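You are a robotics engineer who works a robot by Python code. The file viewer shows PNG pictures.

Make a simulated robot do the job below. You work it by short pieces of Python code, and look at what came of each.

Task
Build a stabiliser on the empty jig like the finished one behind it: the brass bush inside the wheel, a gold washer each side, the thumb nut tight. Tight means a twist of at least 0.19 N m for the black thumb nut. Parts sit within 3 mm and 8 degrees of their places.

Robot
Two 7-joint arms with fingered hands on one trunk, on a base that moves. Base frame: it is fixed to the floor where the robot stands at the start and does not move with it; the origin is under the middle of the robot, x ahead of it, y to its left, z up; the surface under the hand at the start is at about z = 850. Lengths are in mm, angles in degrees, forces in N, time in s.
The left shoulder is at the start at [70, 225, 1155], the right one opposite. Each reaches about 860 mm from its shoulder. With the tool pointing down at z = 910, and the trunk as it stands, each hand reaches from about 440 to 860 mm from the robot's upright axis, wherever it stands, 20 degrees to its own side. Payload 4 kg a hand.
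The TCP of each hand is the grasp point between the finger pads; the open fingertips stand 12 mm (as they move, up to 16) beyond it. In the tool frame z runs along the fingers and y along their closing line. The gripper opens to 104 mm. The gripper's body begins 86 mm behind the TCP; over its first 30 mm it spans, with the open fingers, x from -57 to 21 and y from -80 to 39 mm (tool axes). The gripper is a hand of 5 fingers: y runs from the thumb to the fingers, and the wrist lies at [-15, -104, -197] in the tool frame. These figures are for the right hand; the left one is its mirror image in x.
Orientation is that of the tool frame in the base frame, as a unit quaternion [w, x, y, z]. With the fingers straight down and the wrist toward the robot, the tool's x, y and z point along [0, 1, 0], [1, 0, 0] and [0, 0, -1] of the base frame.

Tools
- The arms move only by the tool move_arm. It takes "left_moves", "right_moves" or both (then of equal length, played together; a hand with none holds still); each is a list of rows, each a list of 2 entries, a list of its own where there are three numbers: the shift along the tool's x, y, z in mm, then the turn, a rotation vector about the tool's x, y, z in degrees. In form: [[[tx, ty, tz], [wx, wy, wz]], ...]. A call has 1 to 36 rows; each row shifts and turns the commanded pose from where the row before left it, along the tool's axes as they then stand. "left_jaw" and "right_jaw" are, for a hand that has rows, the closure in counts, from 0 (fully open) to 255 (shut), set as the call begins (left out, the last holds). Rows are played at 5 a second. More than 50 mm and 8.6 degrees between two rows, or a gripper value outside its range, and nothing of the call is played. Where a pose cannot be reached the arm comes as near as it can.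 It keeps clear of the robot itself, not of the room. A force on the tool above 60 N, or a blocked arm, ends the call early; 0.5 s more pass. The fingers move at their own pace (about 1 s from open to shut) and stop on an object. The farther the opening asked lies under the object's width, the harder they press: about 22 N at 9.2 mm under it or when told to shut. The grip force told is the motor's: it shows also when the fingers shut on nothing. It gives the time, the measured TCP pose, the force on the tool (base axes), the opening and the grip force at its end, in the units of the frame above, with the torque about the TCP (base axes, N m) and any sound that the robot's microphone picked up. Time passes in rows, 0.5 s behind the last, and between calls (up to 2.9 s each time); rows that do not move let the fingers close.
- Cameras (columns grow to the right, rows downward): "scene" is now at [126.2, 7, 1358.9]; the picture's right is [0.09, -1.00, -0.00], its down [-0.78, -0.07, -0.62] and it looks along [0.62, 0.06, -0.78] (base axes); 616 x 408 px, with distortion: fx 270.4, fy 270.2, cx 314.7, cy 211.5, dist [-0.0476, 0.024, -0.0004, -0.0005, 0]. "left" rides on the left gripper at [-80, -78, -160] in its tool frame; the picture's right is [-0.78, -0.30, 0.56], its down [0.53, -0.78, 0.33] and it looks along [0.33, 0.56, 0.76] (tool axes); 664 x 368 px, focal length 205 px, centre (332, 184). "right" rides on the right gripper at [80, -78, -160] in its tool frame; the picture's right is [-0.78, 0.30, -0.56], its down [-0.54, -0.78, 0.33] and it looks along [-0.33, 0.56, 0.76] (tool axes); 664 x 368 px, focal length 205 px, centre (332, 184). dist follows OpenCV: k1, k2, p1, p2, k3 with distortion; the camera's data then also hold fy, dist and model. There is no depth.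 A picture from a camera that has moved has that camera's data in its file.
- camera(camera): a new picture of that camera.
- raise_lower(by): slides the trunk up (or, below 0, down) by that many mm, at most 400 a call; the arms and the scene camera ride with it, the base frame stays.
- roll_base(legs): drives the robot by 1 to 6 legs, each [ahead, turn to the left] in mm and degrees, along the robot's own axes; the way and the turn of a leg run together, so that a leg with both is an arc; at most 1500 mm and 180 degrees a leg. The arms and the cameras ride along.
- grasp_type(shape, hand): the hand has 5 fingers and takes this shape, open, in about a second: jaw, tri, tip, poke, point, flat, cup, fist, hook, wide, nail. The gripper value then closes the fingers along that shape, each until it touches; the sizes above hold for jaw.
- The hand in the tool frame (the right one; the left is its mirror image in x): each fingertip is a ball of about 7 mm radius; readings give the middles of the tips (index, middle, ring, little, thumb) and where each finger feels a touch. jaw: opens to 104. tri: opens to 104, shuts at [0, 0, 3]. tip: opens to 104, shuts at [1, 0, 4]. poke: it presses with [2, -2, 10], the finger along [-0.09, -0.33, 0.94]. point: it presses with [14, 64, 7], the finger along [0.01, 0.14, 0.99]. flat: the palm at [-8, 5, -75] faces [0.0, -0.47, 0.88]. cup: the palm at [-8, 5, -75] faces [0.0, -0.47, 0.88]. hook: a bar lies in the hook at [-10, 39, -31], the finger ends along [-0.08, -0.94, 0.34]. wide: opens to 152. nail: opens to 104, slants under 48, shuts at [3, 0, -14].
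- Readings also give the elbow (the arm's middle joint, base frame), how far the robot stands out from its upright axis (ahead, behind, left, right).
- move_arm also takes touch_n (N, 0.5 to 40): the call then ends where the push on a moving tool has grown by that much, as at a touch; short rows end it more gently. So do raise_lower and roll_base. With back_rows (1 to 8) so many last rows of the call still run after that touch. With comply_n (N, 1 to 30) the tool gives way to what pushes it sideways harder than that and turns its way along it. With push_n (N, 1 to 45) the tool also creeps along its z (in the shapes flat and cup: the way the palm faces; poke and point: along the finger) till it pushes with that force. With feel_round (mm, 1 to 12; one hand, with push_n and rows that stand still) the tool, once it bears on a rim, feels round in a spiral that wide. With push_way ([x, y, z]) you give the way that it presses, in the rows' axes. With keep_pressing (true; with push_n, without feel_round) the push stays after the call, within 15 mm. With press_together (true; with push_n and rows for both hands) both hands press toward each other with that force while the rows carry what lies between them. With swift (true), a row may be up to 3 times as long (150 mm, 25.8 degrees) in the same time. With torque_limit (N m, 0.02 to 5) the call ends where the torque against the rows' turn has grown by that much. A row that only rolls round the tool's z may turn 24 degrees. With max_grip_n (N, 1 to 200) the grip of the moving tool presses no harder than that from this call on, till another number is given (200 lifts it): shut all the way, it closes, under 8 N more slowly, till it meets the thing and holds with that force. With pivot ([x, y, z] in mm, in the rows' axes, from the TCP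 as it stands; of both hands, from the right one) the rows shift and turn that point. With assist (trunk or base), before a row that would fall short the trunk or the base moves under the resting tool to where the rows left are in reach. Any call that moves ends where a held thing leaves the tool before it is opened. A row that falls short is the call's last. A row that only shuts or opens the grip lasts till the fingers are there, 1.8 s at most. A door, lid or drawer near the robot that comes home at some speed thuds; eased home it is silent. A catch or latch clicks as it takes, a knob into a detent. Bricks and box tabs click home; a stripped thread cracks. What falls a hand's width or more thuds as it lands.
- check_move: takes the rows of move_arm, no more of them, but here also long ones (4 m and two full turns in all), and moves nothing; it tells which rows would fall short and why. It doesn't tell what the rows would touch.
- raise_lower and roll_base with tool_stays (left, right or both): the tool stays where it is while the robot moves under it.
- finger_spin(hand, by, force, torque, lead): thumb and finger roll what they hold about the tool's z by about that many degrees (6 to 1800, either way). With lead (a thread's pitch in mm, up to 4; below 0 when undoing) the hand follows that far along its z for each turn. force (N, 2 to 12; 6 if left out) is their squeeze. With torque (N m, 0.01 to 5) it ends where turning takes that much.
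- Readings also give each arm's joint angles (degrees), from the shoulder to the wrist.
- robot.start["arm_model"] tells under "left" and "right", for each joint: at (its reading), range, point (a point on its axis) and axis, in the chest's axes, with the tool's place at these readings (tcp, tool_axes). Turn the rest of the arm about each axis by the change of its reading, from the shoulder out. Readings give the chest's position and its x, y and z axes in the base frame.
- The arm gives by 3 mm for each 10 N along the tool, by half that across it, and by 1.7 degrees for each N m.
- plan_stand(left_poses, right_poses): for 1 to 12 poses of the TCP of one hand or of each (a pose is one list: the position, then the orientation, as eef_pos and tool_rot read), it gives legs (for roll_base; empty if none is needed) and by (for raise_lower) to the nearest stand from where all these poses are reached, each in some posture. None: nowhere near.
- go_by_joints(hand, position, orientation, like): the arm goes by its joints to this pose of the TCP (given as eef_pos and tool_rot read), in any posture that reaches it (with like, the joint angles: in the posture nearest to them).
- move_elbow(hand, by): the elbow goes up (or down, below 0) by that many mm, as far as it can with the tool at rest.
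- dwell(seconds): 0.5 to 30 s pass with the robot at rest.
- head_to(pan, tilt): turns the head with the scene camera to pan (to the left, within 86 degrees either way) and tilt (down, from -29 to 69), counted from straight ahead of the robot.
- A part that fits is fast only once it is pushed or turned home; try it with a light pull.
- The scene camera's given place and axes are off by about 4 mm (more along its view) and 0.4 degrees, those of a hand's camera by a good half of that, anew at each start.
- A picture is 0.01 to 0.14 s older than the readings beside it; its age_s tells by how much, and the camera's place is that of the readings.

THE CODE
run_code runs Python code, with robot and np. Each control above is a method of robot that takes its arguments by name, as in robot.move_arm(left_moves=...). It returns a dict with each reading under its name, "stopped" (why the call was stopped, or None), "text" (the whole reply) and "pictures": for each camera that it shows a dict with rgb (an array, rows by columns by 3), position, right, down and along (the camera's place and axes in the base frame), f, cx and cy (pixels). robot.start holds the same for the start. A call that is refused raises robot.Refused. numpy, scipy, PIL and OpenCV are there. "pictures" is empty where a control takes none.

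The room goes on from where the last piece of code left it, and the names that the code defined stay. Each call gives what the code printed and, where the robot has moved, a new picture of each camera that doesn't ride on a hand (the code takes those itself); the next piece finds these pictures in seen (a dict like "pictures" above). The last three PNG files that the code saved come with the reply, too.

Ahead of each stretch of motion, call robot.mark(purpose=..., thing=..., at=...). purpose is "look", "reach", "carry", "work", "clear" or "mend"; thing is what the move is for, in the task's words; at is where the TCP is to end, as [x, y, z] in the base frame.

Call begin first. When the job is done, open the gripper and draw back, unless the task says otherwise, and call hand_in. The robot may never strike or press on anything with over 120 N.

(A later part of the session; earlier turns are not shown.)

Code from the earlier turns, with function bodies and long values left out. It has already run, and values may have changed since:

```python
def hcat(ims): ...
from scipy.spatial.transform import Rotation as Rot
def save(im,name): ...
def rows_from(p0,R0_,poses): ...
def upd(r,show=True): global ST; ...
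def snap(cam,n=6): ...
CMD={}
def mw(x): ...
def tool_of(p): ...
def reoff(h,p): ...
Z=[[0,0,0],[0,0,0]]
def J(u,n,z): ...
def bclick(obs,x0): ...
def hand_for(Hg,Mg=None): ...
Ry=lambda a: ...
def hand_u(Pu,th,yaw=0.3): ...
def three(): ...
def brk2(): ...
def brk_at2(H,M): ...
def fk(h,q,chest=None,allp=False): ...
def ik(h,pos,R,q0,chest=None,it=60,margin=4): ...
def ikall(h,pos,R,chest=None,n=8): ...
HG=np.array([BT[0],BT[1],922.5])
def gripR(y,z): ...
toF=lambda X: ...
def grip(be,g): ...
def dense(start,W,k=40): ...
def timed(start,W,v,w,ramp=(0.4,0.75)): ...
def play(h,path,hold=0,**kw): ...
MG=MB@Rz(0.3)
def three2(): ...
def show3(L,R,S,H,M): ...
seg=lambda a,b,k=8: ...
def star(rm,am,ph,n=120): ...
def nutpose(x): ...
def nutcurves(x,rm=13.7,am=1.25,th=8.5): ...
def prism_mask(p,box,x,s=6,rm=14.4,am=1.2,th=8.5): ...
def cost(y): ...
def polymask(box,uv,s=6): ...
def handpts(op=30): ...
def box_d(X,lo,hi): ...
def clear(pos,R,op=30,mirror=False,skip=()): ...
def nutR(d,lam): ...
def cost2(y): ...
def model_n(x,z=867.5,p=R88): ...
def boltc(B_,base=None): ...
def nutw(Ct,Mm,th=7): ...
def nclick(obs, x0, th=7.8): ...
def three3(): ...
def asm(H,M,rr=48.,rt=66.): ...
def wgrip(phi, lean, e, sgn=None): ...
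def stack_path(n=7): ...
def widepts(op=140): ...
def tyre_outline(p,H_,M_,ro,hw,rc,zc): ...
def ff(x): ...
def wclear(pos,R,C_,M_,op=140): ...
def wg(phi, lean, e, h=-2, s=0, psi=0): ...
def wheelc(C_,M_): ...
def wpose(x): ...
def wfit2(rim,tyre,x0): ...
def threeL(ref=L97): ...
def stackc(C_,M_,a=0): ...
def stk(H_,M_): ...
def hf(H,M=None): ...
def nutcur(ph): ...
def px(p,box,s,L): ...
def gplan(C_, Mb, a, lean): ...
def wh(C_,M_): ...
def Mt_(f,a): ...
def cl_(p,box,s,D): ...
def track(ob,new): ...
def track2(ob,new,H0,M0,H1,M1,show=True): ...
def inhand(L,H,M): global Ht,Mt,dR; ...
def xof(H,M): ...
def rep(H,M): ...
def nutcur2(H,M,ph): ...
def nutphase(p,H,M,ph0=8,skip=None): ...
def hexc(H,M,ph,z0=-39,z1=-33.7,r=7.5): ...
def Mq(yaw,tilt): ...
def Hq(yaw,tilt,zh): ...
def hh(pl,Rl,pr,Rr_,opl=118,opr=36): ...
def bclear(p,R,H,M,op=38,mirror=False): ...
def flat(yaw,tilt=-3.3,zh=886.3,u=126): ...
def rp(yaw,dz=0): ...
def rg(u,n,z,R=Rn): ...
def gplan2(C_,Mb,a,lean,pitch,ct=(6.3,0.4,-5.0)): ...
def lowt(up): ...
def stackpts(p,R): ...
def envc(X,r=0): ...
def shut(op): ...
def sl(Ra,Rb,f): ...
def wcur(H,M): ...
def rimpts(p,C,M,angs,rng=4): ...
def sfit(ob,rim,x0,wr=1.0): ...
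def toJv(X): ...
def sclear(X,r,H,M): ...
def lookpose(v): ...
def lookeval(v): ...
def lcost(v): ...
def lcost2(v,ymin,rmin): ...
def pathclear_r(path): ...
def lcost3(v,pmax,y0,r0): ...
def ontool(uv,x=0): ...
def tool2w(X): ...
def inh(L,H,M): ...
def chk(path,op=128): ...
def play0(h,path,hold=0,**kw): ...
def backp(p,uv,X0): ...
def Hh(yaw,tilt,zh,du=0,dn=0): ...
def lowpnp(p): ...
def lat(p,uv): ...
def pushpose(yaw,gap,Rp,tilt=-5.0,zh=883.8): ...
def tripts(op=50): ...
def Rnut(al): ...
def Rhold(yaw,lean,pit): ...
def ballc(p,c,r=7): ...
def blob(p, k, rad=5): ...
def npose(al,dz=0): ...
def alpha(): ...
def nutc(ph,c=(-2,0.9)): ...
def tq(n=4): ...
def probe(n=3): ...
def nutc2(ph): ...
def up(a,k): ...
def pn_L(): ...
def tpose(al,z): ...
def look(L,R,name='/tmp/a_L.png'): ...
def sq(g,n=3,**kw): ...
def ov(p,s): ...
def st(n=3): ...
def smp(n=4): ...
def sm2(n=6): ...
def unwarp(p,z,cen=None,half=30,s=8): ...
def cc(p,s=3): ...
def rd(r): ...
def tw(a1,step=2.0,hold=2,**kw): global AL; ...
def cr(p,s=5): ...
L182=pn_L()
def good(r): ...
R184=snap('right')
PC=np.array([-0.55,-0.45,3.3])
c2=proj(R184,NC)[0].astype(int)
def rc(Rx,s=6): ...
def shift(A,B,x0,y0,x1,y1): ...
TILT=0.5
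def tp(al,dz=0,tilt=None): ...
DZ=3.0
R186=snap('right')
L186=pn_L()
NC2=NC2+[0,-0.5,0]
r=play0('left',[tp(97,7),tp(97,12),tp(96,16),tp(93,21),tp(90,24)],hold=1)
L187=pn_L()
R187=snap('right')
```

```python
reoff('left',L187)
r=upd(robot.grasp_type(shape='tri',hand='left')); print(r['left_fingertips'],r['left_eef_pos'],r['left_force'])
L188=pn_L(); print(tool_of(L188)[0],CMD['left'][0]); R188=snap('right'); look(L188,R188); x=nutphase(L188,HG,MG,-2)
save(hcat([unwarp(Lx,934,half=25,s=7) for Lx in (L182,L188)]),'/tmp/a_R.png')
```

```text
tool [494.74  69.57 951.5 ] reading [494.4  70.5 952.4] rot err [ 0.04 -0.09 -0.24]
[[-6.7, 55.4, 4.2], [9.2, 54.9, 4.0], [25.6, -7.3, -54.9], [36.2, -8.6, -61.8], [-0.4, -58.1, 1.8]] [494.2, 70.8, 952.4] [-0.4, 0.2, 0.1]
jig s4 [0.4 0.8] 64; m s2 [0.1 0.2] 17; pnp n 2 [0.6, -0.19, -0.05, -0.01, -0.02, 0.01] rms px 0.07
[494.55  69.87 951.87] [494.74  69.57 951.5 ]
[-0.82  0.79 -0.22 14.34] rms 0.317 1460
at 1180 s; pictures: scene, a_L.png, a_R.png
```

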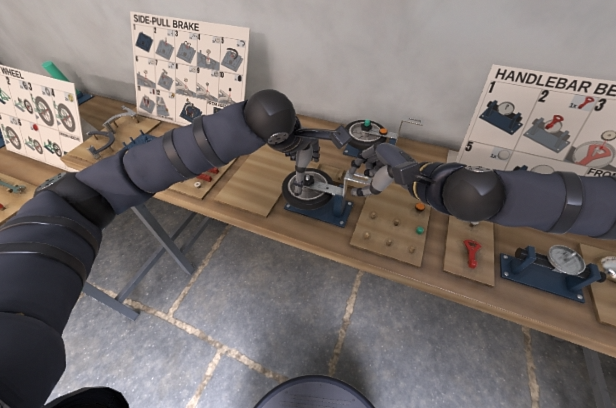

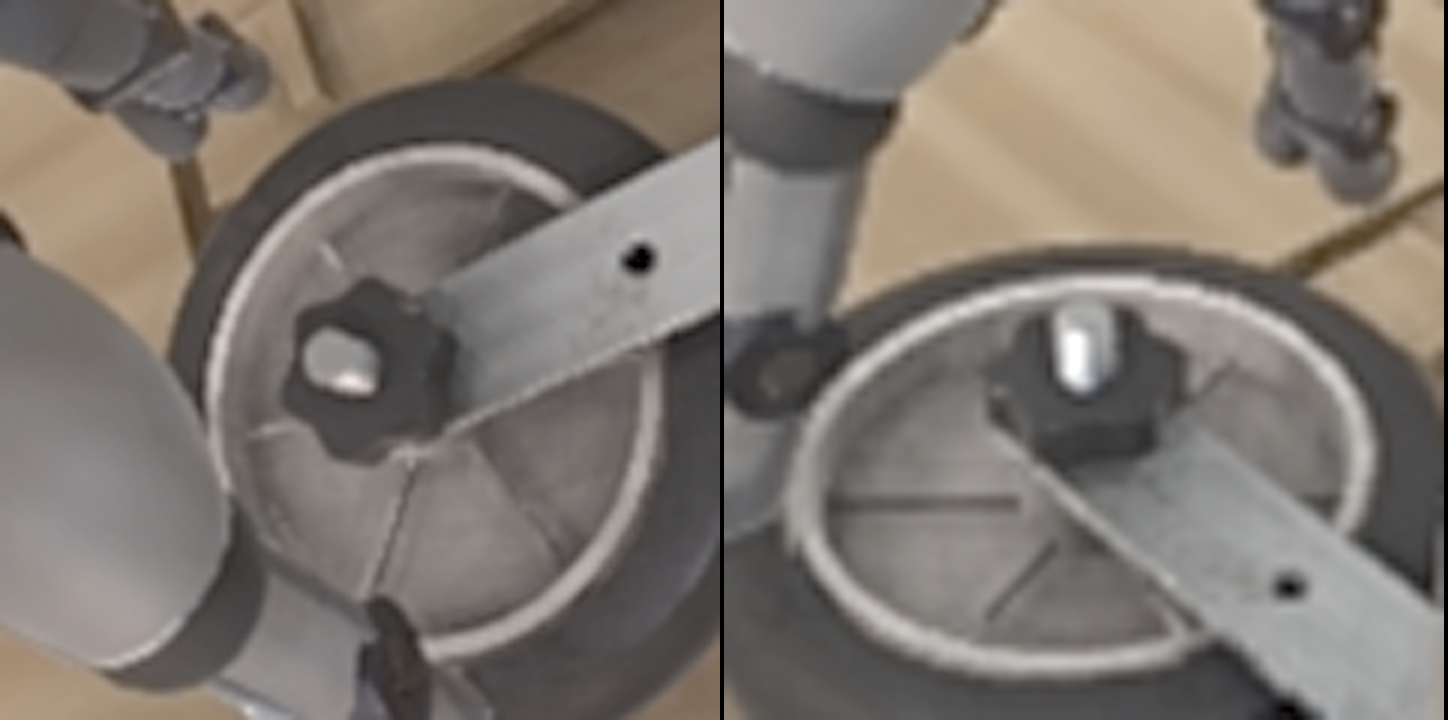

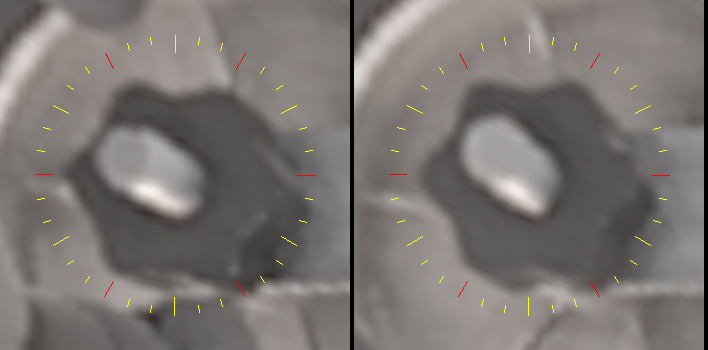

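```python
TILT=-2.0; NC2=J(-0.8,0.7,930.8); PC=np.array([0.6,-0.5,3.3]); DZ=0; AL=90
robot.mark(purpose='reach',thing='black thumb nut',at=tp(90)[0].round(1).tolist())
r=play0('left',timed(CMD['left'],[tp(90)],3.5,2),hold=1,touch_n=4,left_jaw=158,max_grip_n=20)
assert not r['stopped']
L189=pn_L(); T_=tool_of(L189)[0]; print(T_,CMD['left'][0]); R189=snap('right'); look(L189,R189)
```

```text
stopped: None
t: 1181.6 | left joints allow a turn about the tool's z of: [200.0, -130.0]
left pos [494.3  69.2 935.6] rot [ -0.24  -1.71 -16.1 ] F [-0.3, -0.1, -0.6] T [0.01, 0.02, -0.02] w 38.1 gf 0.0 tri
   tips [[-8.5, 25.7, 4.1], [9.2, 27.7, 4.0], [25.6, -7.3, -54.9], [36.2, -8.6, -61.8], [1.0, -27.2, 2.6]] q [66.7, 32.8, -67.4, 108.2, 43.4, -80.5, 52.0]
jig s4 [ 0.6 -0.3] 69; m s2 [ 0.3 -0.4] 15; pnp n 2 [0.16, 0.46, -0.13, 0.02, 0.0, 0.02] rms px 0.06
[493.91  67.75 934.45] [493.85  67.99 934.12]
at 1182 s; pictures: scene, a_L.png
```

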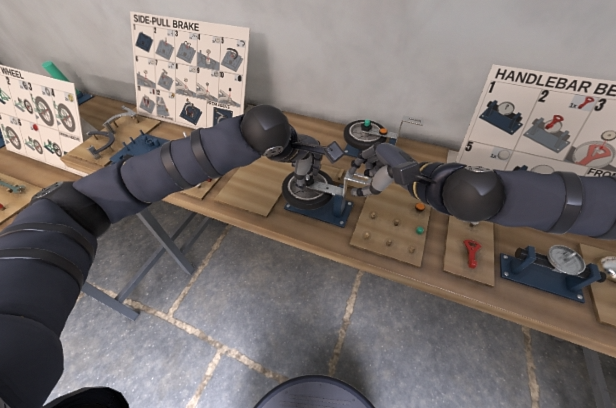

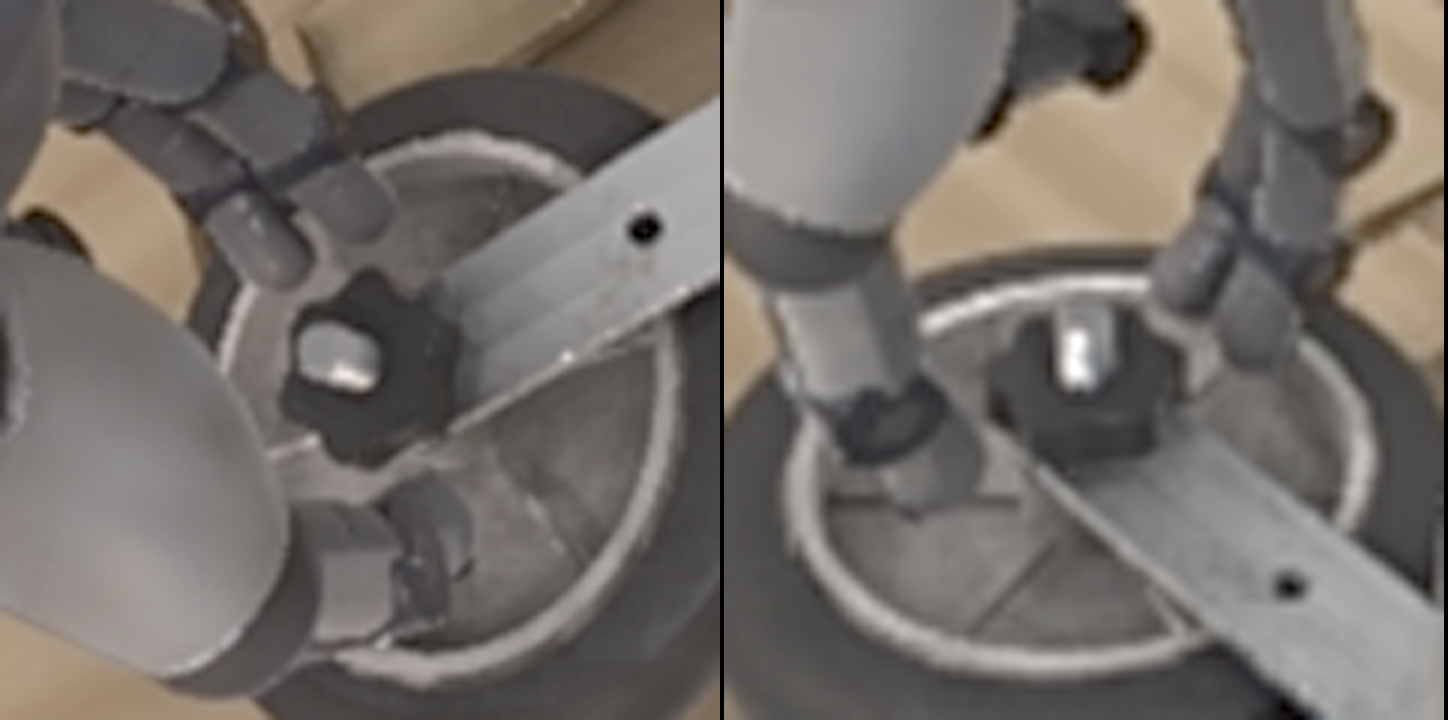

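```python
def rd3(r):
    f=r['left_fingertips']
    print('t',r['t'],'al',round(alpha(),1),'T',r['left_ft_torque'],'F',r['left_force'],'Fm',r.get('left_mean force'),'w',r['left_grip_width'],r['left_grip_force'],'tips',f[0],f[1],f[4],'touch',[x for x in (r.get('left_touch') or []) if x],'z',r['left_eef_pos'][2],r.get('heard') or '',r.get('right_touch') or '')
rd=rd3
robot.mark(purpose='work',thing='black thumb nut',at=tp(90)[0].round(1).tolist())
r=upd(robot.move_arm(left_moves=[Z]*3,left_jaw=191,max_grip_n=20)); rd(r)
r=upd(robot.dwell(seconds=0.5)); rd(r)
```

```text
t 1183.1 al 90.0 T [-0.04, -0.02, -0.01] F [-0.1, 0.3, 0.1] Fm [-0.44, 0.13, 0.31] w 27.1 5.4 tips [-9.1, 19.9, 4.3] [9.2, 20.3, 3.1] [0.3, -21.0, 3.0] touch [[-6.6, 15.2, 3.8], [6.9, 15.0, 2.5], [-0.7, -15.5, 3.5]] z 935.7  
t 1183.6 al 90.0 T [0.02, -0.05, -0.02] F [-0.9, 0.0, 0.5] Fm [-0.72, 0.28, 0.13] w 28.3 5.7 tips [-9.1, 19.9, 4.3] [8.0, 19.7, 3.9] [-0.3, -21.4, 3.5] touch [[-6.7, 15.0, 2.9], [7.3, 15.0, 3.2], [-1.4, -15.6, 2.9]] z 935.6
at 1184 s; pictures: scene
```

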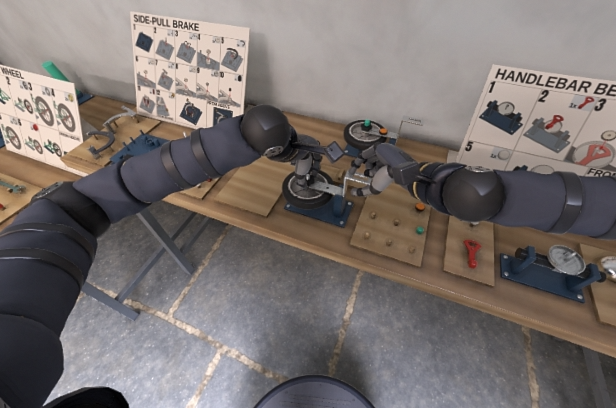

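```python
def good3(r): 
    f=r['left_fingertips']; return (not r['stopped']) and r.get('left_touch') and r['left_mean force'][2]<2.5 and (f[0][1]+f[1][1])/2-f[4][1]>38.3
NC2=NC2+[-0.3,0.1,0]
rs=rows_from(*CMD['left'],[tp(90)])+[Z]*2
r=upd(robot.move_arm(left_moves=rs,left_jaw=199)); CMD['left']=tp(90); rd(r)
if good3(r):
    r=upd(robot.move_arm(left_moves=[Z]*3,left_jaw=207)); rd(r)
    r=upd(robot.dwell(seconds=0.5)); rd(r)
```

```text
t 1184.7 al 90.0 T [0.0, 0.0, -0.01] F [-1.6, 0.4, -0.1] Fm [-0.89, 0.27, 0.12] w 26.5 8.3 tips [-9.2, 19.2, 3.9] [8.7, 18.8, 3.7] [-0.4, -20.3, 2.3] touch [[-6.6, 14.7, 2.9], [7.5, 14.0, 3.2], [-1.3, -16.0, 2.1]] z 935.6  
t 1185.8 al 90.0 T [0.02, 0.02, -0.02] F [-0.1, 0.2, 0.6] Fm [-1.09, 0.41, 0.04] w 25.3 8.9 tips [-9.2, 19.2, 3.9] [8.7, 18.8, 3.7] [-0.4, -20.3, 2.3] touch [[-8.0, 15.2, 4.3], [7.3, 13.7, 2.8], [-1.3, -16.6, 2.2]] z 935.7  
t 1186.3 al 90.0 T [0.0, 0.01, -0.01] F [-0.5, -1.0, 1.0] Fm [-0.73, 0.47, 0.27] w 25.4 10.1 tips [-9.2, 19.2, 3.9] [8.7, 18.8, 3.7] [-0.4, -20.3, 2.3] touch [[-7.0, 14.3, 4.0], [6.4, 14.3, 3.1], [-0.9, -15.7, 3.1]] z 935.6
at 1186 s; pictures: scene
```

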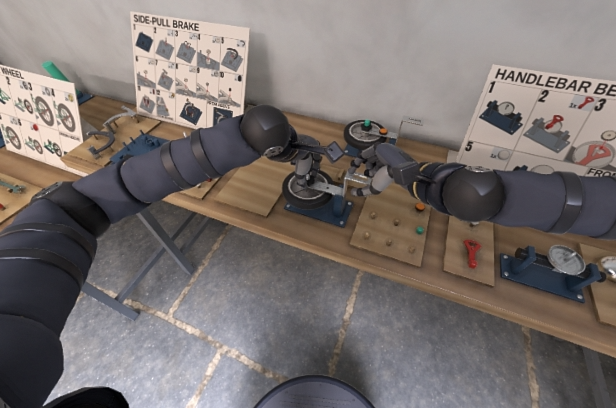

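```python
NC2=NC2+[-0.4,0.2,0]
for a in (86,82,78):
    r=tw(a); r2=upd(robot.dwell(seconds=0.5)); rd(r2)
    if not good3(r) or not good3(r2) or (r['left_ft_torque'][2]+r2['left_ft_torque'][2])/2>0.12: break
```

```text
t 1187.6 al 85.9 T [0.0, 0.0, 0.03] F [-0.1, 1.5, 1.7] Fm [-0.19, 1.5, 0.42] w 21.9 5.1 tips [-8.9, 17.4, 4.4] [10.1, 16.6, 3.2] [-0.2, -17.6, 1.5] touch [[-8.0, 15.9, 5.1], [7.0, 13.7, 3.0], [-0.1, -14.4, 2.3]] z 934.7  
t 1188.1 al 85.9 T [-0.04, 0.0, 0.0] F [0.7, 1.7, 1.4] Fm [0.55, 1.64, 0.62] w 22.3 3.8 tips [-9.7, 17.3, 4.1] [7.4, 15.3, 3.5] [-0.2, -17.6, 1.5] touch [[-8.9, 15.7, 4.5], [7.0, 14.4, 2.4], [-0.3, -15.2, 1.7]] z 934.6
at 1188 s; pictures: scene
```

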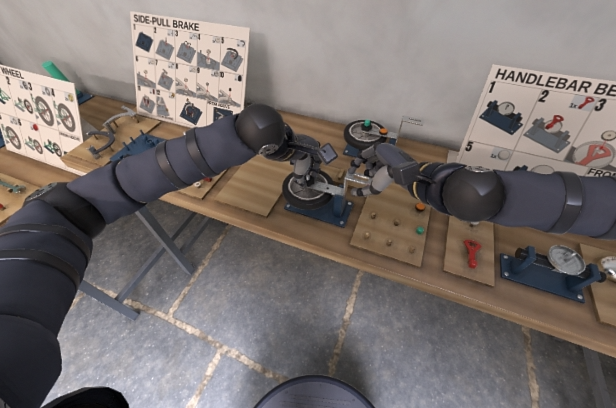

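```python
NC2=NC2+[0,0.4,0]
for a in (82,78):
    r=tw(a); r2=upd(robot.dwell(seconds=0.5)); rd(r2)
    if r['stopped'] or r2['left_mean force'][2]>4 or not r2.get('left_touch'): break
```

```text
t 1189.1 al 82.2 T [-0.02, 0.03, 0.03] F [0.1, 0.3, 0.5] Fm [0.58, 0.71, 0.67] w 21.0 2.6 tips [-7.3, 18.0, 3.7] [7.4, 15.3, 3.5] [0.0, -18.0, 3.3] touch [[-8.4, 14.8, 3.6], [7.3, 12.8, 3.3], [0.1, -15.8, 3.2]] z 934.9  
t 1189.6 al 82.2 T [0.01, 0.01, -0.01] F [-0.2, 1.0, 0.7] Fm [0.14, 0.45, 0.87] w 20.1 3.2 tips [-7.6, 17.4, 4.3] [7.4, 15.3, 3.5] [0.0, -18.0, 3.3] touch [[-7.7, 14.9, 4.5], [6.7, 12.8, 2.8], [0.2, -15.1, 3.3]] z 934.9  
t 1190.9 al 78.3 T [-0.01, -0.01, 0.04] F [0.2, 0.2, -0.1] Fm [0.02, 0.49, 0.41] w 21.0 2.1 tips [-8.8, 17.5, 4.0] [8.3, 16.6, 3.2] [1.1, -18.3, 2.8] touch [[-6.3, 14.4, 4.3], [8.1, 13.3, 2.7], [-0.6, -14.8, 4.2]] z 934.3  
t 1191.4 al 78.3 T [-0.02, -0.01, 0.04] F [0.1, 0.2, 1.2] Fm [-0.18, 0.07, 0.17] w 21.4 3.4 tips [-9.2, 17.1, 3.6] [8.3, 16.6, 3.2] [0.4, -17.9, 2.1] touch [[-8.0, 13.9, 3.4], [7.3, 12.6, 3.0], [-0.1, -15.1, 3.7]] z 934.2
at 1191 s; pictures: scene
```

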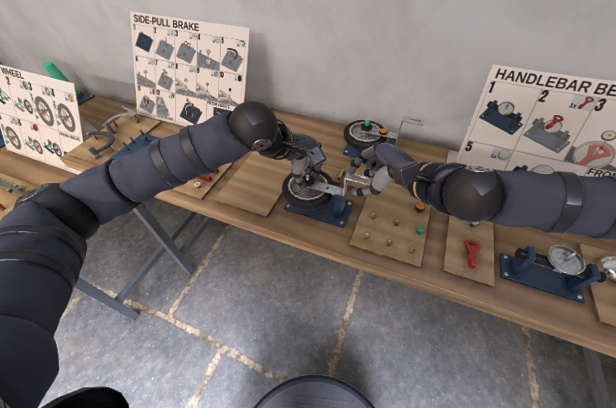

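```python
p,R_=CMD['left']
NC2=J(-0.8,0.7,930.8)
robot.mark(purpose='mend',thing='black thumb nut',at=tp(102,18)[0].round(1).tolist())
r=play0('left',[(p,R_)]+timed(CMD['left'],[tp(84,10),tp(102,18)],5,6),left_jaw=120,hold=0)
r=upd(robot.grasp_type(shape='tip',hand='left'))
L190=pn_L(); print(tool_of(L190)[0],CMD['left'][0]); R190=snap('right'); look(L190,R190); x=nutphase(L190,HG,MG,-2)
```

```text
stopped: None
t: 1194.4 | left joints allow a turn about the tool's z of: [210.0, -120.0]
left pos [494.4  69.2 953.9] rot [-0.16 -1.78 -4.13] F [0.8, 0.4, -0.7] T [0.0, 0.0, 0.0] w 54.2 gf 0.1 tri
   tips [[-7.7, 35.3, 3.7], [7.9, 33.6, 2.7], [25.5, -6.1, -55.6], [37.2, -8.5, -61.3], [-0.2, -34.0, 3.0]] q [69.2, 29.6, -67.6, 108.6, 40.2, -90.3, 63.9]
jig s4 [1.3 0.3] 68; m s2 [ 0.7 -0.2] 16; pnp n 2 [0.59, 0.59, 0.0, 0.03, -0.02, 0.03] rms px 0.08
[494.44  68.76 952.1 ] [493.99  68.05 952.12]
[-0.8   1.08 -0.91 14.39] rms 0.297 1388
at 1204 s; pictures: scene, a_L.png
```

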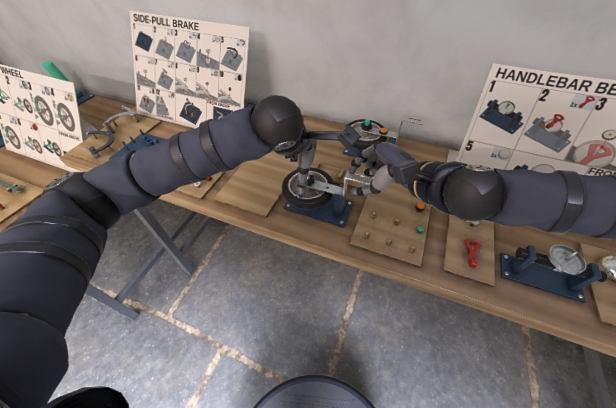

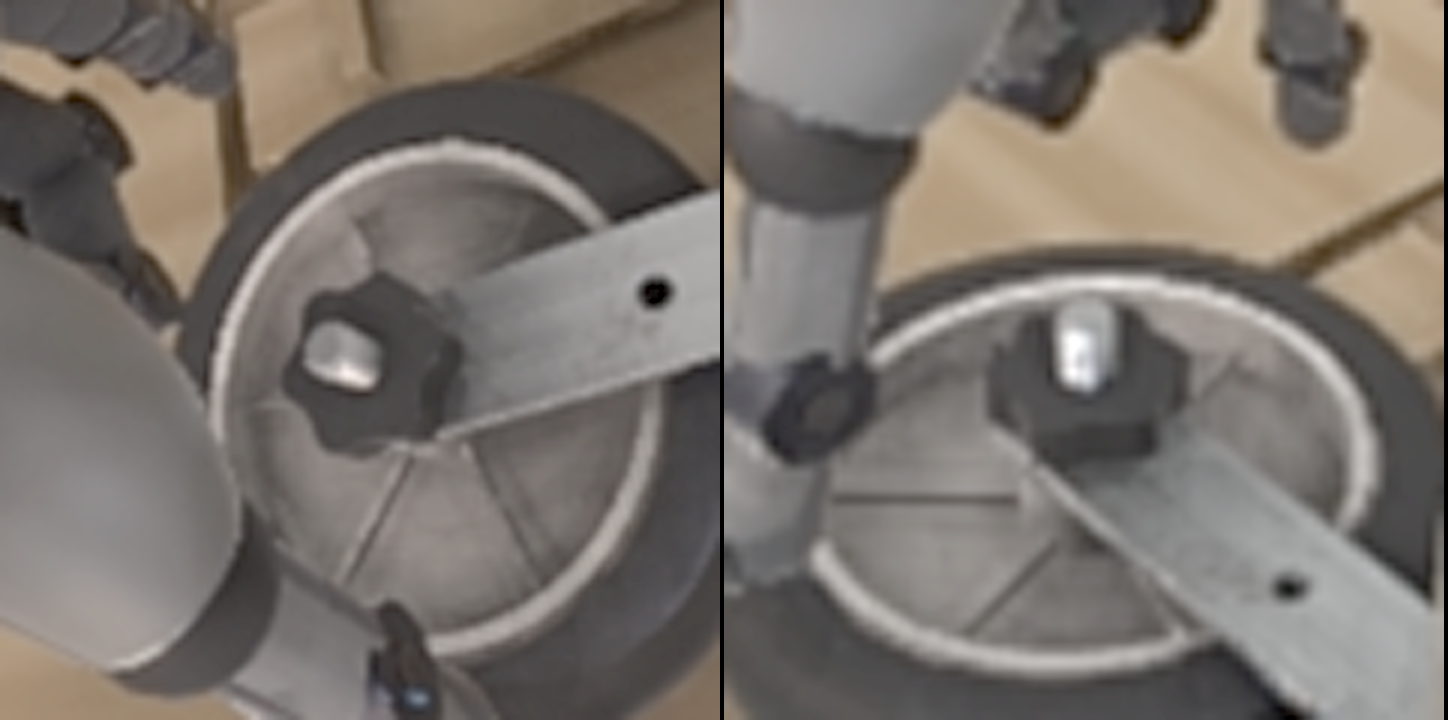

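```python
reoff('left',L190)
rd=lambda r:(lambda ti,tt:print('t',r['t'],'al',round(alpha(),1),'T',r['left_ft_torque'],'F',r['left_force'],'Fm',r.get('left_mean force'),'w',r['left_grip_width'],r['left_grip_force'],'tips',ti,tt,'touch',[x for x in (r.get('left_touch') or []) if x],'p',r['left_eef_pos'],r.get('heard') or '',r.get('right_touch') or ''))(r['left_fingertips'][0],r['left_fingertips'][4])
NC2=J(-0.8,0.9,930.8); PC=np.array([-0.3,-0.8,3.3]); TILT=-1.6; AL=105; DZ=13
robot.mark(purpose='reach',thing='black thumb nut',at=tp(105,9)[0].round(1).tolist())
r=play0('left',[tp(103,18),tp(104,18),tp(105,17),tp(105,15),tp(105,13)],left_jaw=197,max_grip_n=14,hold=1); rd(r)
L191=pn_L(); print(tool_of(L191)[0],CMD['left'][0]); R191=snap('right'); look(L191,R191)
```

```text
tool [494.44  68.76 952.1 ] reading [494.3  69.3 953.6] rot err [-0.05  0.36 -0.14]
stopped: None
t: 1206.6 | left joints allow a turn about the tool's z of: [210.0, -120.0]
left pos [493.2  69.1 947.8] rot [-0.24 -1.38 -1.13] F [0.1, 0.7, -0.1] T [-0.05, 0.04, 0.0] w 22.9 gf 0.1 tip
   tips [[-0.8, 12.4, 2.6], [7.7, -4.0, -48.8], [25.0, -7.3, -56.7], [37.3, -8.5, -63.0], [-0.1, -15.2, 1.6]] q [68.7, 28.8, -67.8, 108.1, 39.2, -92.1, 66.4]
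t 1206.6 al 104.9 T [-0.05, 0.04, 0.0] F [0.1, 0.7, -0.1] Fm None w 22.9 0.1 tips [-0.8, 12.4, 2.6] [-0.1, -15.2, 1.6] touch [] p [493.2, 69.1, 947.8]  
jig s4 [0.9 1.8] 69; m s2 [-0.1  0.6] 17; pnp n 2 [1.55, -0.22, -0.21, -0.01, -0.02, -0.03] rms px 0.16
[493.68  68.83 947.47] [494.55  68.91 947.12]
at 1207 s; pictures: scene, a_L.png
```

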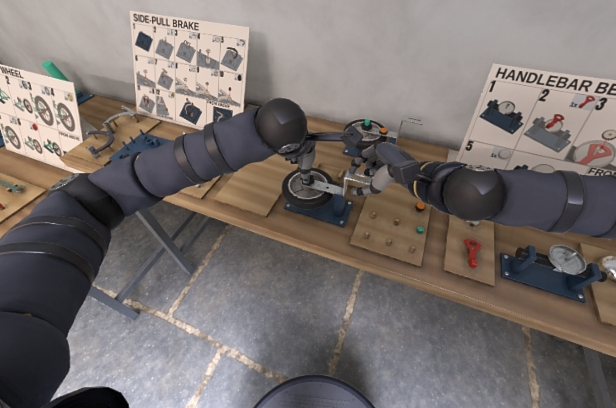

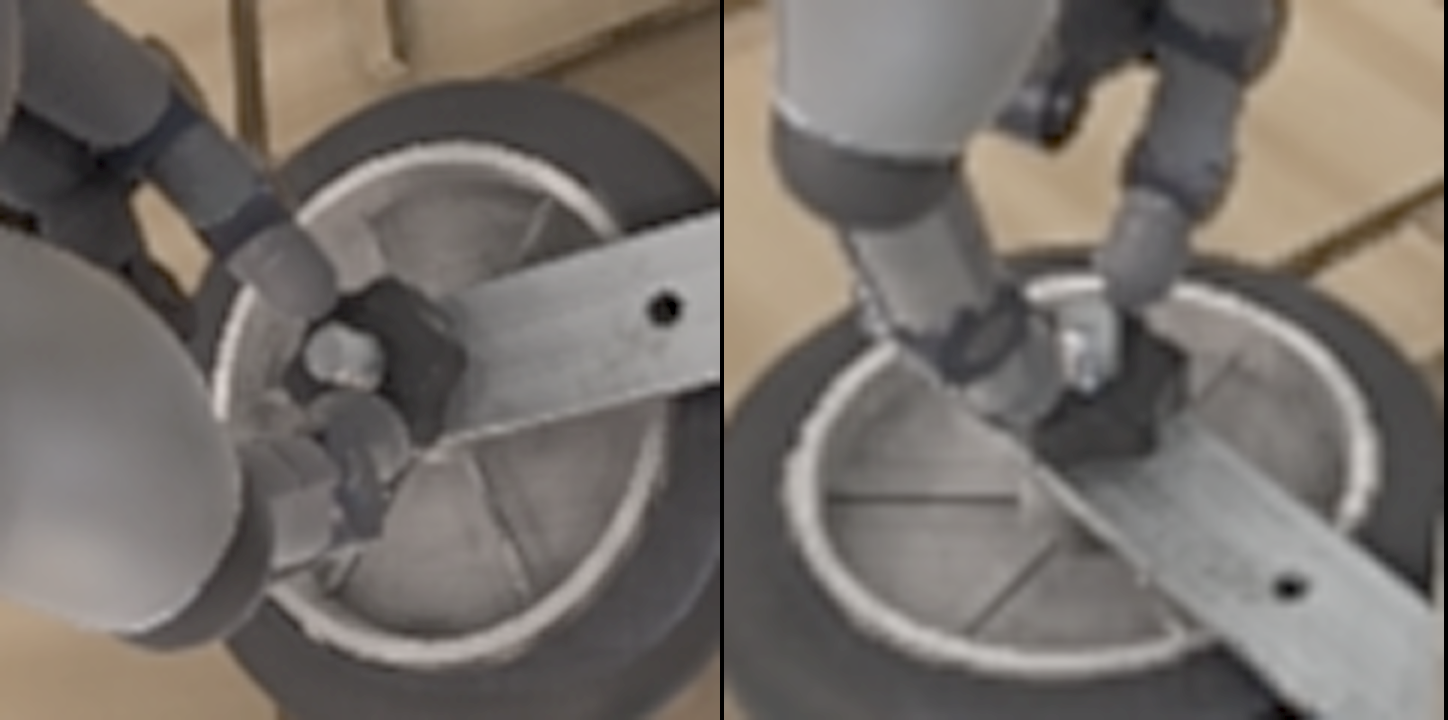

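```python
for i in range(3):
    r=upd(robot.dwell(seconds=0.5)); rd(r); print('   ',r['left_fingertips'][1])
```

```text
t 1207.1 al 104.9 T [-0.01, 0.03, -0.02] F [0.0, 0.0, 1.1] Fm [0.17, -0.28, -0.42] w 24.7 0.0 tips [0.3, 19.1, 3.9] [-0.5, -19.4, 3.0] touch [] p [493.3, 69.0, 948.0]  
    [8.6, -3.7, -46.9]
t 1207.6 al 104.9 T [0.02, 0.02, -0.03] F [0.0, 0.2, 0.0] Fm [0.13, 0.06, -0.09] w 24.6 0.1 tips [0.3, 19.1, 3.9] [-0.5, -19.4, 3.0] touch [] p [493.3, 69.0, 948.0]  
    [8.6, -3.7, -46.9]
t 1208.1 al 104.9 T [0.02, 0.02, -0.02] F [0.3, -0.7, -0.4] Fm [-0.06, 0.2, -0.56] w 24.6 0.2 tips [0.3, 19.1, 3.9] [-0.5, -19.4, 3.0] touch [] p [493.3, 69.1, 947.9]  
    [8.6, -3.7, -46.9]
at 1208 s; pictures: scene
```

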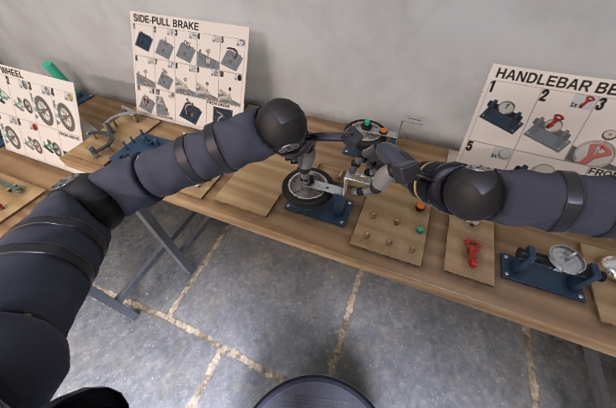

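```python
reoff('left',L191)
PC=np.array([-0.15,-0.3,3.3]); DZ=6
robot.mark(purpose='work',thing='black thumb nut',at=tp(105,9)[0].round(1).tolist())
r=play0('left',[tp(105,12.5),tp(105,11),tp(105,9.5),tp(105,8),tp(105,6)],hold=2); rd(r)
r=upd(robot.dwell(seconds=0.5)); rd(r)
L192=pn_L(); print(tool_of(L192)[0],CMD['left'][0]); R192=snap('right'); look(L192,R192)
```

```text
tool [493.68  68.83 947.47] reading [493.3  69.1 947.9] rot err [-0.13  0.33 -0.11]
stopped: None
t: 1209.9 | left joints allow a turn about the tool's z of: [210.0, -120.0]
left pos [491.7  68.8 941.7] rot [-0.32 -1.46 -1.13] F [-0.7, -0.7, 4.7] T [0.02, 0.02, 0.01] w 22.4 gf 2.7 tip
   tips [[0.3, 19.1, 3.9], [8.9, -4.9, -50.4], [24.5, -7.0, -58.1], [36.8, -7.8, -64.7], [-0.5, -19.4, 3.0]] q [68.0, 28.8, -68.1, 108.0, 38.4, -91.4, 66.6]
    left_mean force: [-0.19, -0.31, 3.65]
    left_touch: [[0.0, 15.7, 5.9], -, -, -, [1.1, -16.3, 5.2]]
t 1209.9 al 104.9 T [0.02, 0.02, 0.01] F [-0.7, -0.7, 4.7] Fm [-0.19, -0.31, 3.65] w 22.4 2.7 tips [0.3, 19.1, 3.9] [-0.5, -19.4, 3.0] touch [[0.0, 15.7, 5.9], [1.1, -16.3, 5.2]] p [491.7, 68.8, 941.7]  
t 1210.4 al 104.9 T [0.01, 0.03, 0.02] F [-0.9, -1.0, 2.6] Fm [-0.41, -0.15, 3.31] w 24.5 4.4 tips [0.5, 19.4, 4.6] [-0.6, -20.3, 2.5] touch [[0.0, 14.8, 6.0], [-0.1, -16.1, 4.5]] p [494.0, 68.9, 940.9]  
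jig s4 [-0.2 -0.2] 70; m s2 [-0.2 -0.4] 18; pnp n 2 [-0.11, -0.02, -0.36, -0.0, 0.03, 0.01] rms px 0.08
[493.98  68.04 940.33] [494.05  68.77 940.11]
at 1210 s; pictures: scene, a_L.png
```

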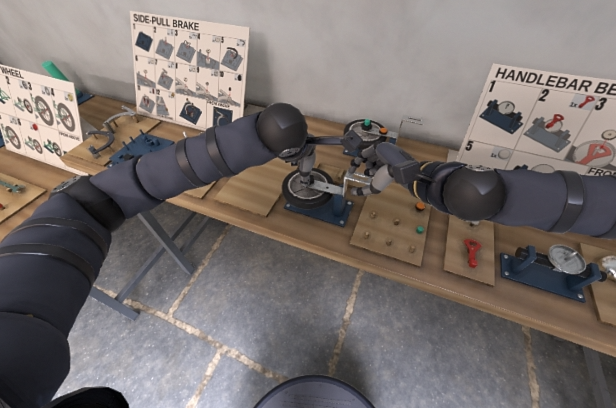

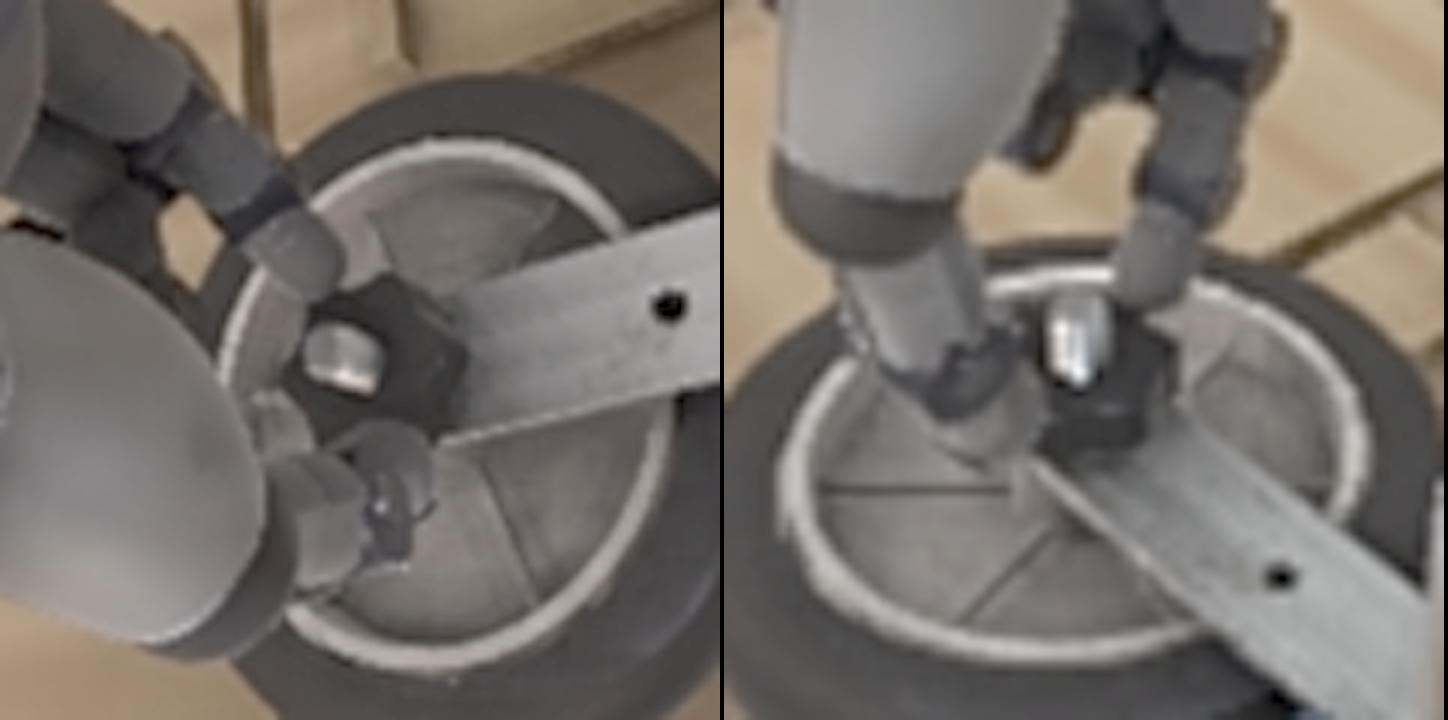

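```python
r=play0('left',[tp(105,8),tp(105,10.3)],hold=0)
r=upd(robot.move_arm(left_moves=[Z]*3,left_jaw=211,max_grip_n=14)); rd(r)
r=upd(robot.dwell(seconds=0.5)); rd(r)
if r['left_mean force'][2]<4:
    DZ=4; NC2=NC2+[0,0.8,0]
    r=play0('left',[tp(105,8.5),tp(105,6.5),tp(105,4)],hold=2); rd(r)
    r=upd(robot.dwell(seconds=0.5)); rd(r)
L193=pn_L(); print(tool_of(L193)[0],CMD['left'][0]); R193=snap('right'); look(L193,R193)
```

```text
stopped: None
t: 1211.3 | left joints allow a turn about the tool's z of: [210.0, -120.0]
left pos [493.3  69.4 944.1] rot [-0.24 -1.22 -1.13] F [-0.1, 0.1, -0.4] T [0.0, 0.0, -0.01] w 25.1 gf 5.1 tip
   tips [[-0.2, 15.7, 2.9], [8.4, -3.9, -51.7], [25.4, -6.3, -59.4], [36.4, -6.5, -65.3], [0.0, -15.9, 2.3]] q [68.3, 28.8, -67.8, 108.0, 38.8, -91.9, 66.4]
t 1212.4 al 104.7 T [0.0, -0.01, 0.02] F [-0.7, -0.3, 1.3] Fm [-0.08, 0.2, 0.81] w 20.6 2.6 tips [-0.8, 15.5, 2.5] [0.5, -14.3, 1.6] touch [[-0.5, 14.0, 9.9], [2.2, -16.5, 10.3]] p [493.2, 69.3, 944.6]  
t 1212.9 al 104.9 T [-0.02, 0.02, 0.01] F [0.4, -0.1, 1.2] Fm [-0.67, 0.09, 0.88] w 20.6 4.1 tips [-0.8, 15.5, 2.5] [0.5, -14.3, 1.6] touch [[-0.9, 14.4, 8.9], [0.9, -15.4, 9.6]] p [494.4, 69.1, 945.0]  
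stopped: None
t: 1214.4 | left joints allow a turn about the tool's z of: [210.0, -120.0]
left pos [492.9  70.3 944.3] rot [-0.41 -1.7  -1.13] F [-1.1, -1.9, 10.9] T [-0.03, 0.02, -0.04] w 20.3 gf 7.0 tip
   tips [[-0.9, 13.6, 2.9], [8.8, -1.3, -58.9], [25.1, -4.2, -64.9], [37.9, -6.0, -70.3], [0.5, -14.3, 1.6]] q [68.1, 28.9, -67.8, 108.1, 38.4, -91.4, 66.4]
    left_mean force: [-0.55, -1.05, 10.18]
    left_touch: [[-0.7, 14.2, 10.3], -, -, -, [0.5, -15.0, 9.4]]
t 1214.4 al 104.9 T [-0.03, 0.02, -0.04] F [-1.1, -1.9, 10.9] Fm [-0.55, -1.05, 10.18] w 20.3 7.0 tips [-0.9, 13.6, 2.9] [0.5, -14.3, 1.6] touch [[-0.7, 14.2, 10.3], [0.5, -15.0, 9.4]] p [492.9, 70.3, 944.3]  
t 1215.0 al 104.9 T [-0.03, 0.03, -0.06] F [-0.5, 0.7, 9.4] Fm [-0.97, -0.18, 9.59] w 20.6 7.9 tips [-2.6, 15.5, 2.9] [0.5, -14.3, 1.6] touch [[0.0, 15.4, 9.8], [0.2, -14.8, 8.9]] p [492.8, 70.6, 944.0]  
jig s4 [-0.2 -0.3] 71; m s2 [-0.3 -0.5] 17; pnp n 2 [-0.12, 0.01, -0.45, 0.0, 0.04, -0.0] rms px 0.09
[494.11  69.15 943.77] [494.05  69.57 938.11]
at 1215 s; pictures: scene, a_L.png
```

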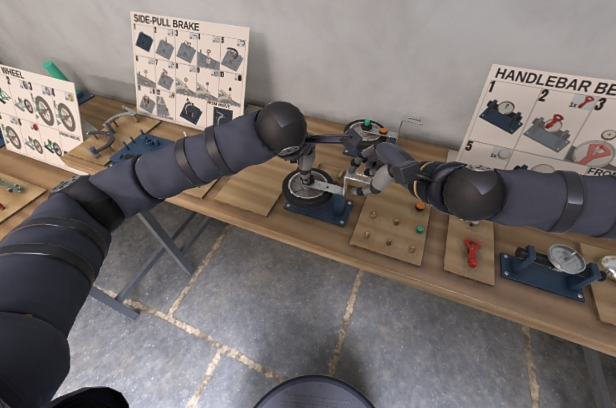

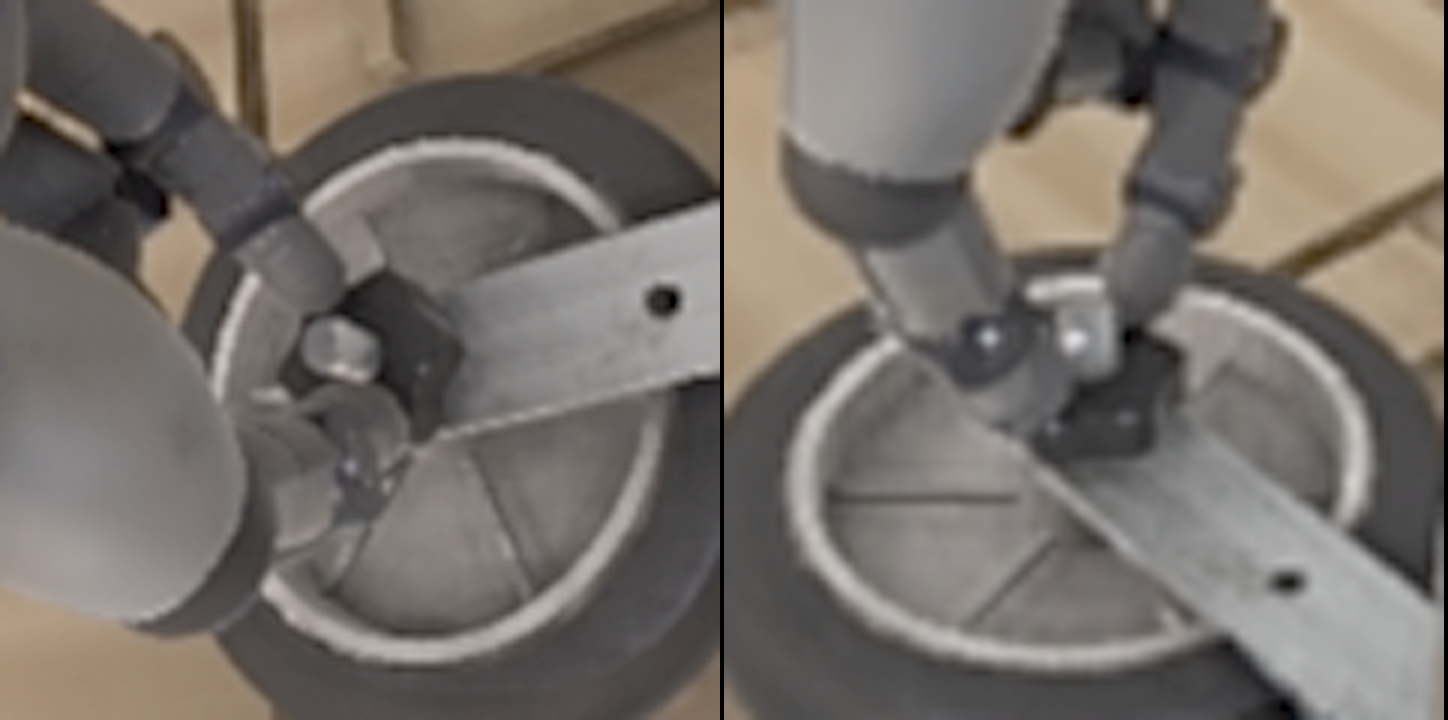

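```python
DZ=-1.5; NC2=NC2+[-0.3,0.5,0]
r=play0('left',[tp(105,2),tp(105,0),tp(105,-1.5)],hold=2); rd(r)
def good4(r): return (not r['stopped']) and len([x for x in (r.get('left_touch') or []) if x])==2 and abs(r['left_mean force'][0])<3.5 and abs(r['left_mean force'][1])<3.5 and r['left_eef_pos'][2]>940
if good4(r):
    for a in (101,97):
        r=tw(a); r2=upd(robot.dwell(seconds=0.5)); rd(r2)
        if not good4(r2): break
```

```text
stopped: None
t: 1216.4 | left joints allow a turn about the tool's z of: [210.0, -120.0]
left pos [493.2  69.3 943.4] rot [-0.32 -1.94 -1.3 ] F [-1.4, -1.8, 18.0] T [-0.04, 0.08, 0.03] w 21.9 gf 9.5 tip
   tips [[-1.5, 14.7, 3.2], [9.3, -3.2, -58.9], [25.1, -4.2, -64.9], [39.1, -6.4, -70.8], [0.7, -13.6, 1.1]] q [67.9, 28.9, -67.9, 108.0, 38.0, -91.2, 66.4]
    left_mean force: [-1.39, 0.58, 17.46]
    left_touch: [[1.1, 14.6, 7.9], -, -, -, [2.3, -14.8, 9.5]]
t 1216.4 al 104.8 T [-0.04, 0.08, 0.03] F [-1.4, -1.8, 18.0] Fm [-1.39, 0.58, 17.46] w 21.9 9.5 tips [-1.5, 14.7, 3.2] [0.7, -13.6, 1.1] touch [[1.1, 14.6, 7.9], [2.3, -14.8, 9.5]] p [493.2, 69.3, 943.4]  
t 1217.6 al 101.1 T [0.06, 0.15, 0.06] F [-3.0, 1.2, 17.2] Fm [-1.93, 1.16, 16.25] w 22.6 10.5 tips [-1.5, 15.3, 3.5] [0.2, -13.2, 1.2] touch [[0.4, 14.9, 8.8], [-0.1, -13.9, 7.3]] p [492.2, 69.6, 943.7]  
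t 1218.1 al 100.9 T [0.06, 0.15, 0.05] F [-2.9, 0.9, 16.2] Fm [-3.27, 1.37, 17.17] w 21.9 9.7 tips [-1.5, 15.3, 3.5] [0.2, -13.2, 1.2] touch [[0.2, 14.2, 10.5], [0.0, -14.5, 7.8]] p [492.1, 69.5, 943.9]  
t 1219.4 al 97.0 T [0.02, 0.16, 0.06] F [-3.4, 2.5, 18.3] Fm [-1.27, 2.53, 16.27] w 20.9 8.9 tips [-1.5, 15.3, 3.5] [-1.1, -13.6, 0.5] touch [[0.7, 14.3, 9.8]] p [492.6, 70.1, 944.1]  
t 1219.9 al 97.1 T [0.07, 0.16, 0.03] F [-2.0, 2.4, 17.8] Fm [-2.94, 2.86, 17.72] w 21.9 9.0 tips [-1.5, 15.3, 3.5] [-1.1, -13.6, 0.5] touch [[0.8, 15.0, 10.1]] p [491.9, 69.9, 944.1]
at 1220 s; pictures: scene
```

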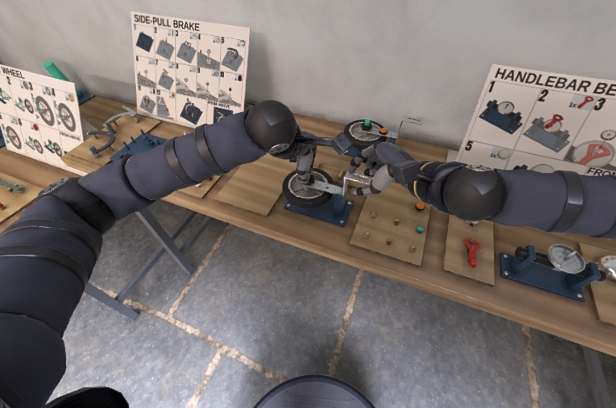

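```python
TILT=1.0; NC2=NC2+[0.2,1.2,0]
r=tw(93); r2=upd(robot.dwell(seconds=0.5)); rd(r2)
L194=pn_L(); print(tool_of(L194)[0],CMD['left'][0]); R194=snap('right'); look(L194,R194)
print('nut',shift(R190,R194,c2[0]-3,c2[1]+3,c2[0]+16,c2[1]+16),'plate',shift(R190,R194,285,275,325,305),'flat',shift(R190,R194,308,205,325,228))
```

```text
t 1221.2 al 93.1 T [-0.03, -0.01, 0.07] F [-0.6, 1.3, 16.0] Fm [-0.31, 1.32, 16.46] w 21.6 8.3 tips [-1.5, 15.3, 3.5] [-0.6, -12.9, 1.8] touch [[-1.3, 16.0, 9.3]] p [494.8, 71.4, 943.9]  
t 1221.7 al 93.1 T [0.0, 0.03, 0.06] F [-0.9, 2.2, 16.4] Fm [-0.29, 1.6, 16.14] w 19.9 6.5 tips [-1.5, 15.3, 3.5] [-0.6, -12.9, 1.8] touch [[-1.8, 15.5, 9.9]] p [494.9, 71.5, 944.0]  
jig s4 [-0.1  0.8] 66; m s2 [-0.4  0.2] 16; pnp n 2 [0.44, -0.48, -0.3, -0.02, 0.0, -0.01] rms px 0.13
[494.17  70.52 944.43] [494.12  71.19 932.59]
nut (array([ 1.1 , -0.76]), 0.96) plate (array([ 0.54, -0.43]), 0.99) flat (array([ 0.37, -1.23]), 0.95)
at 1222 s; pictures: scene, a_L.png
```

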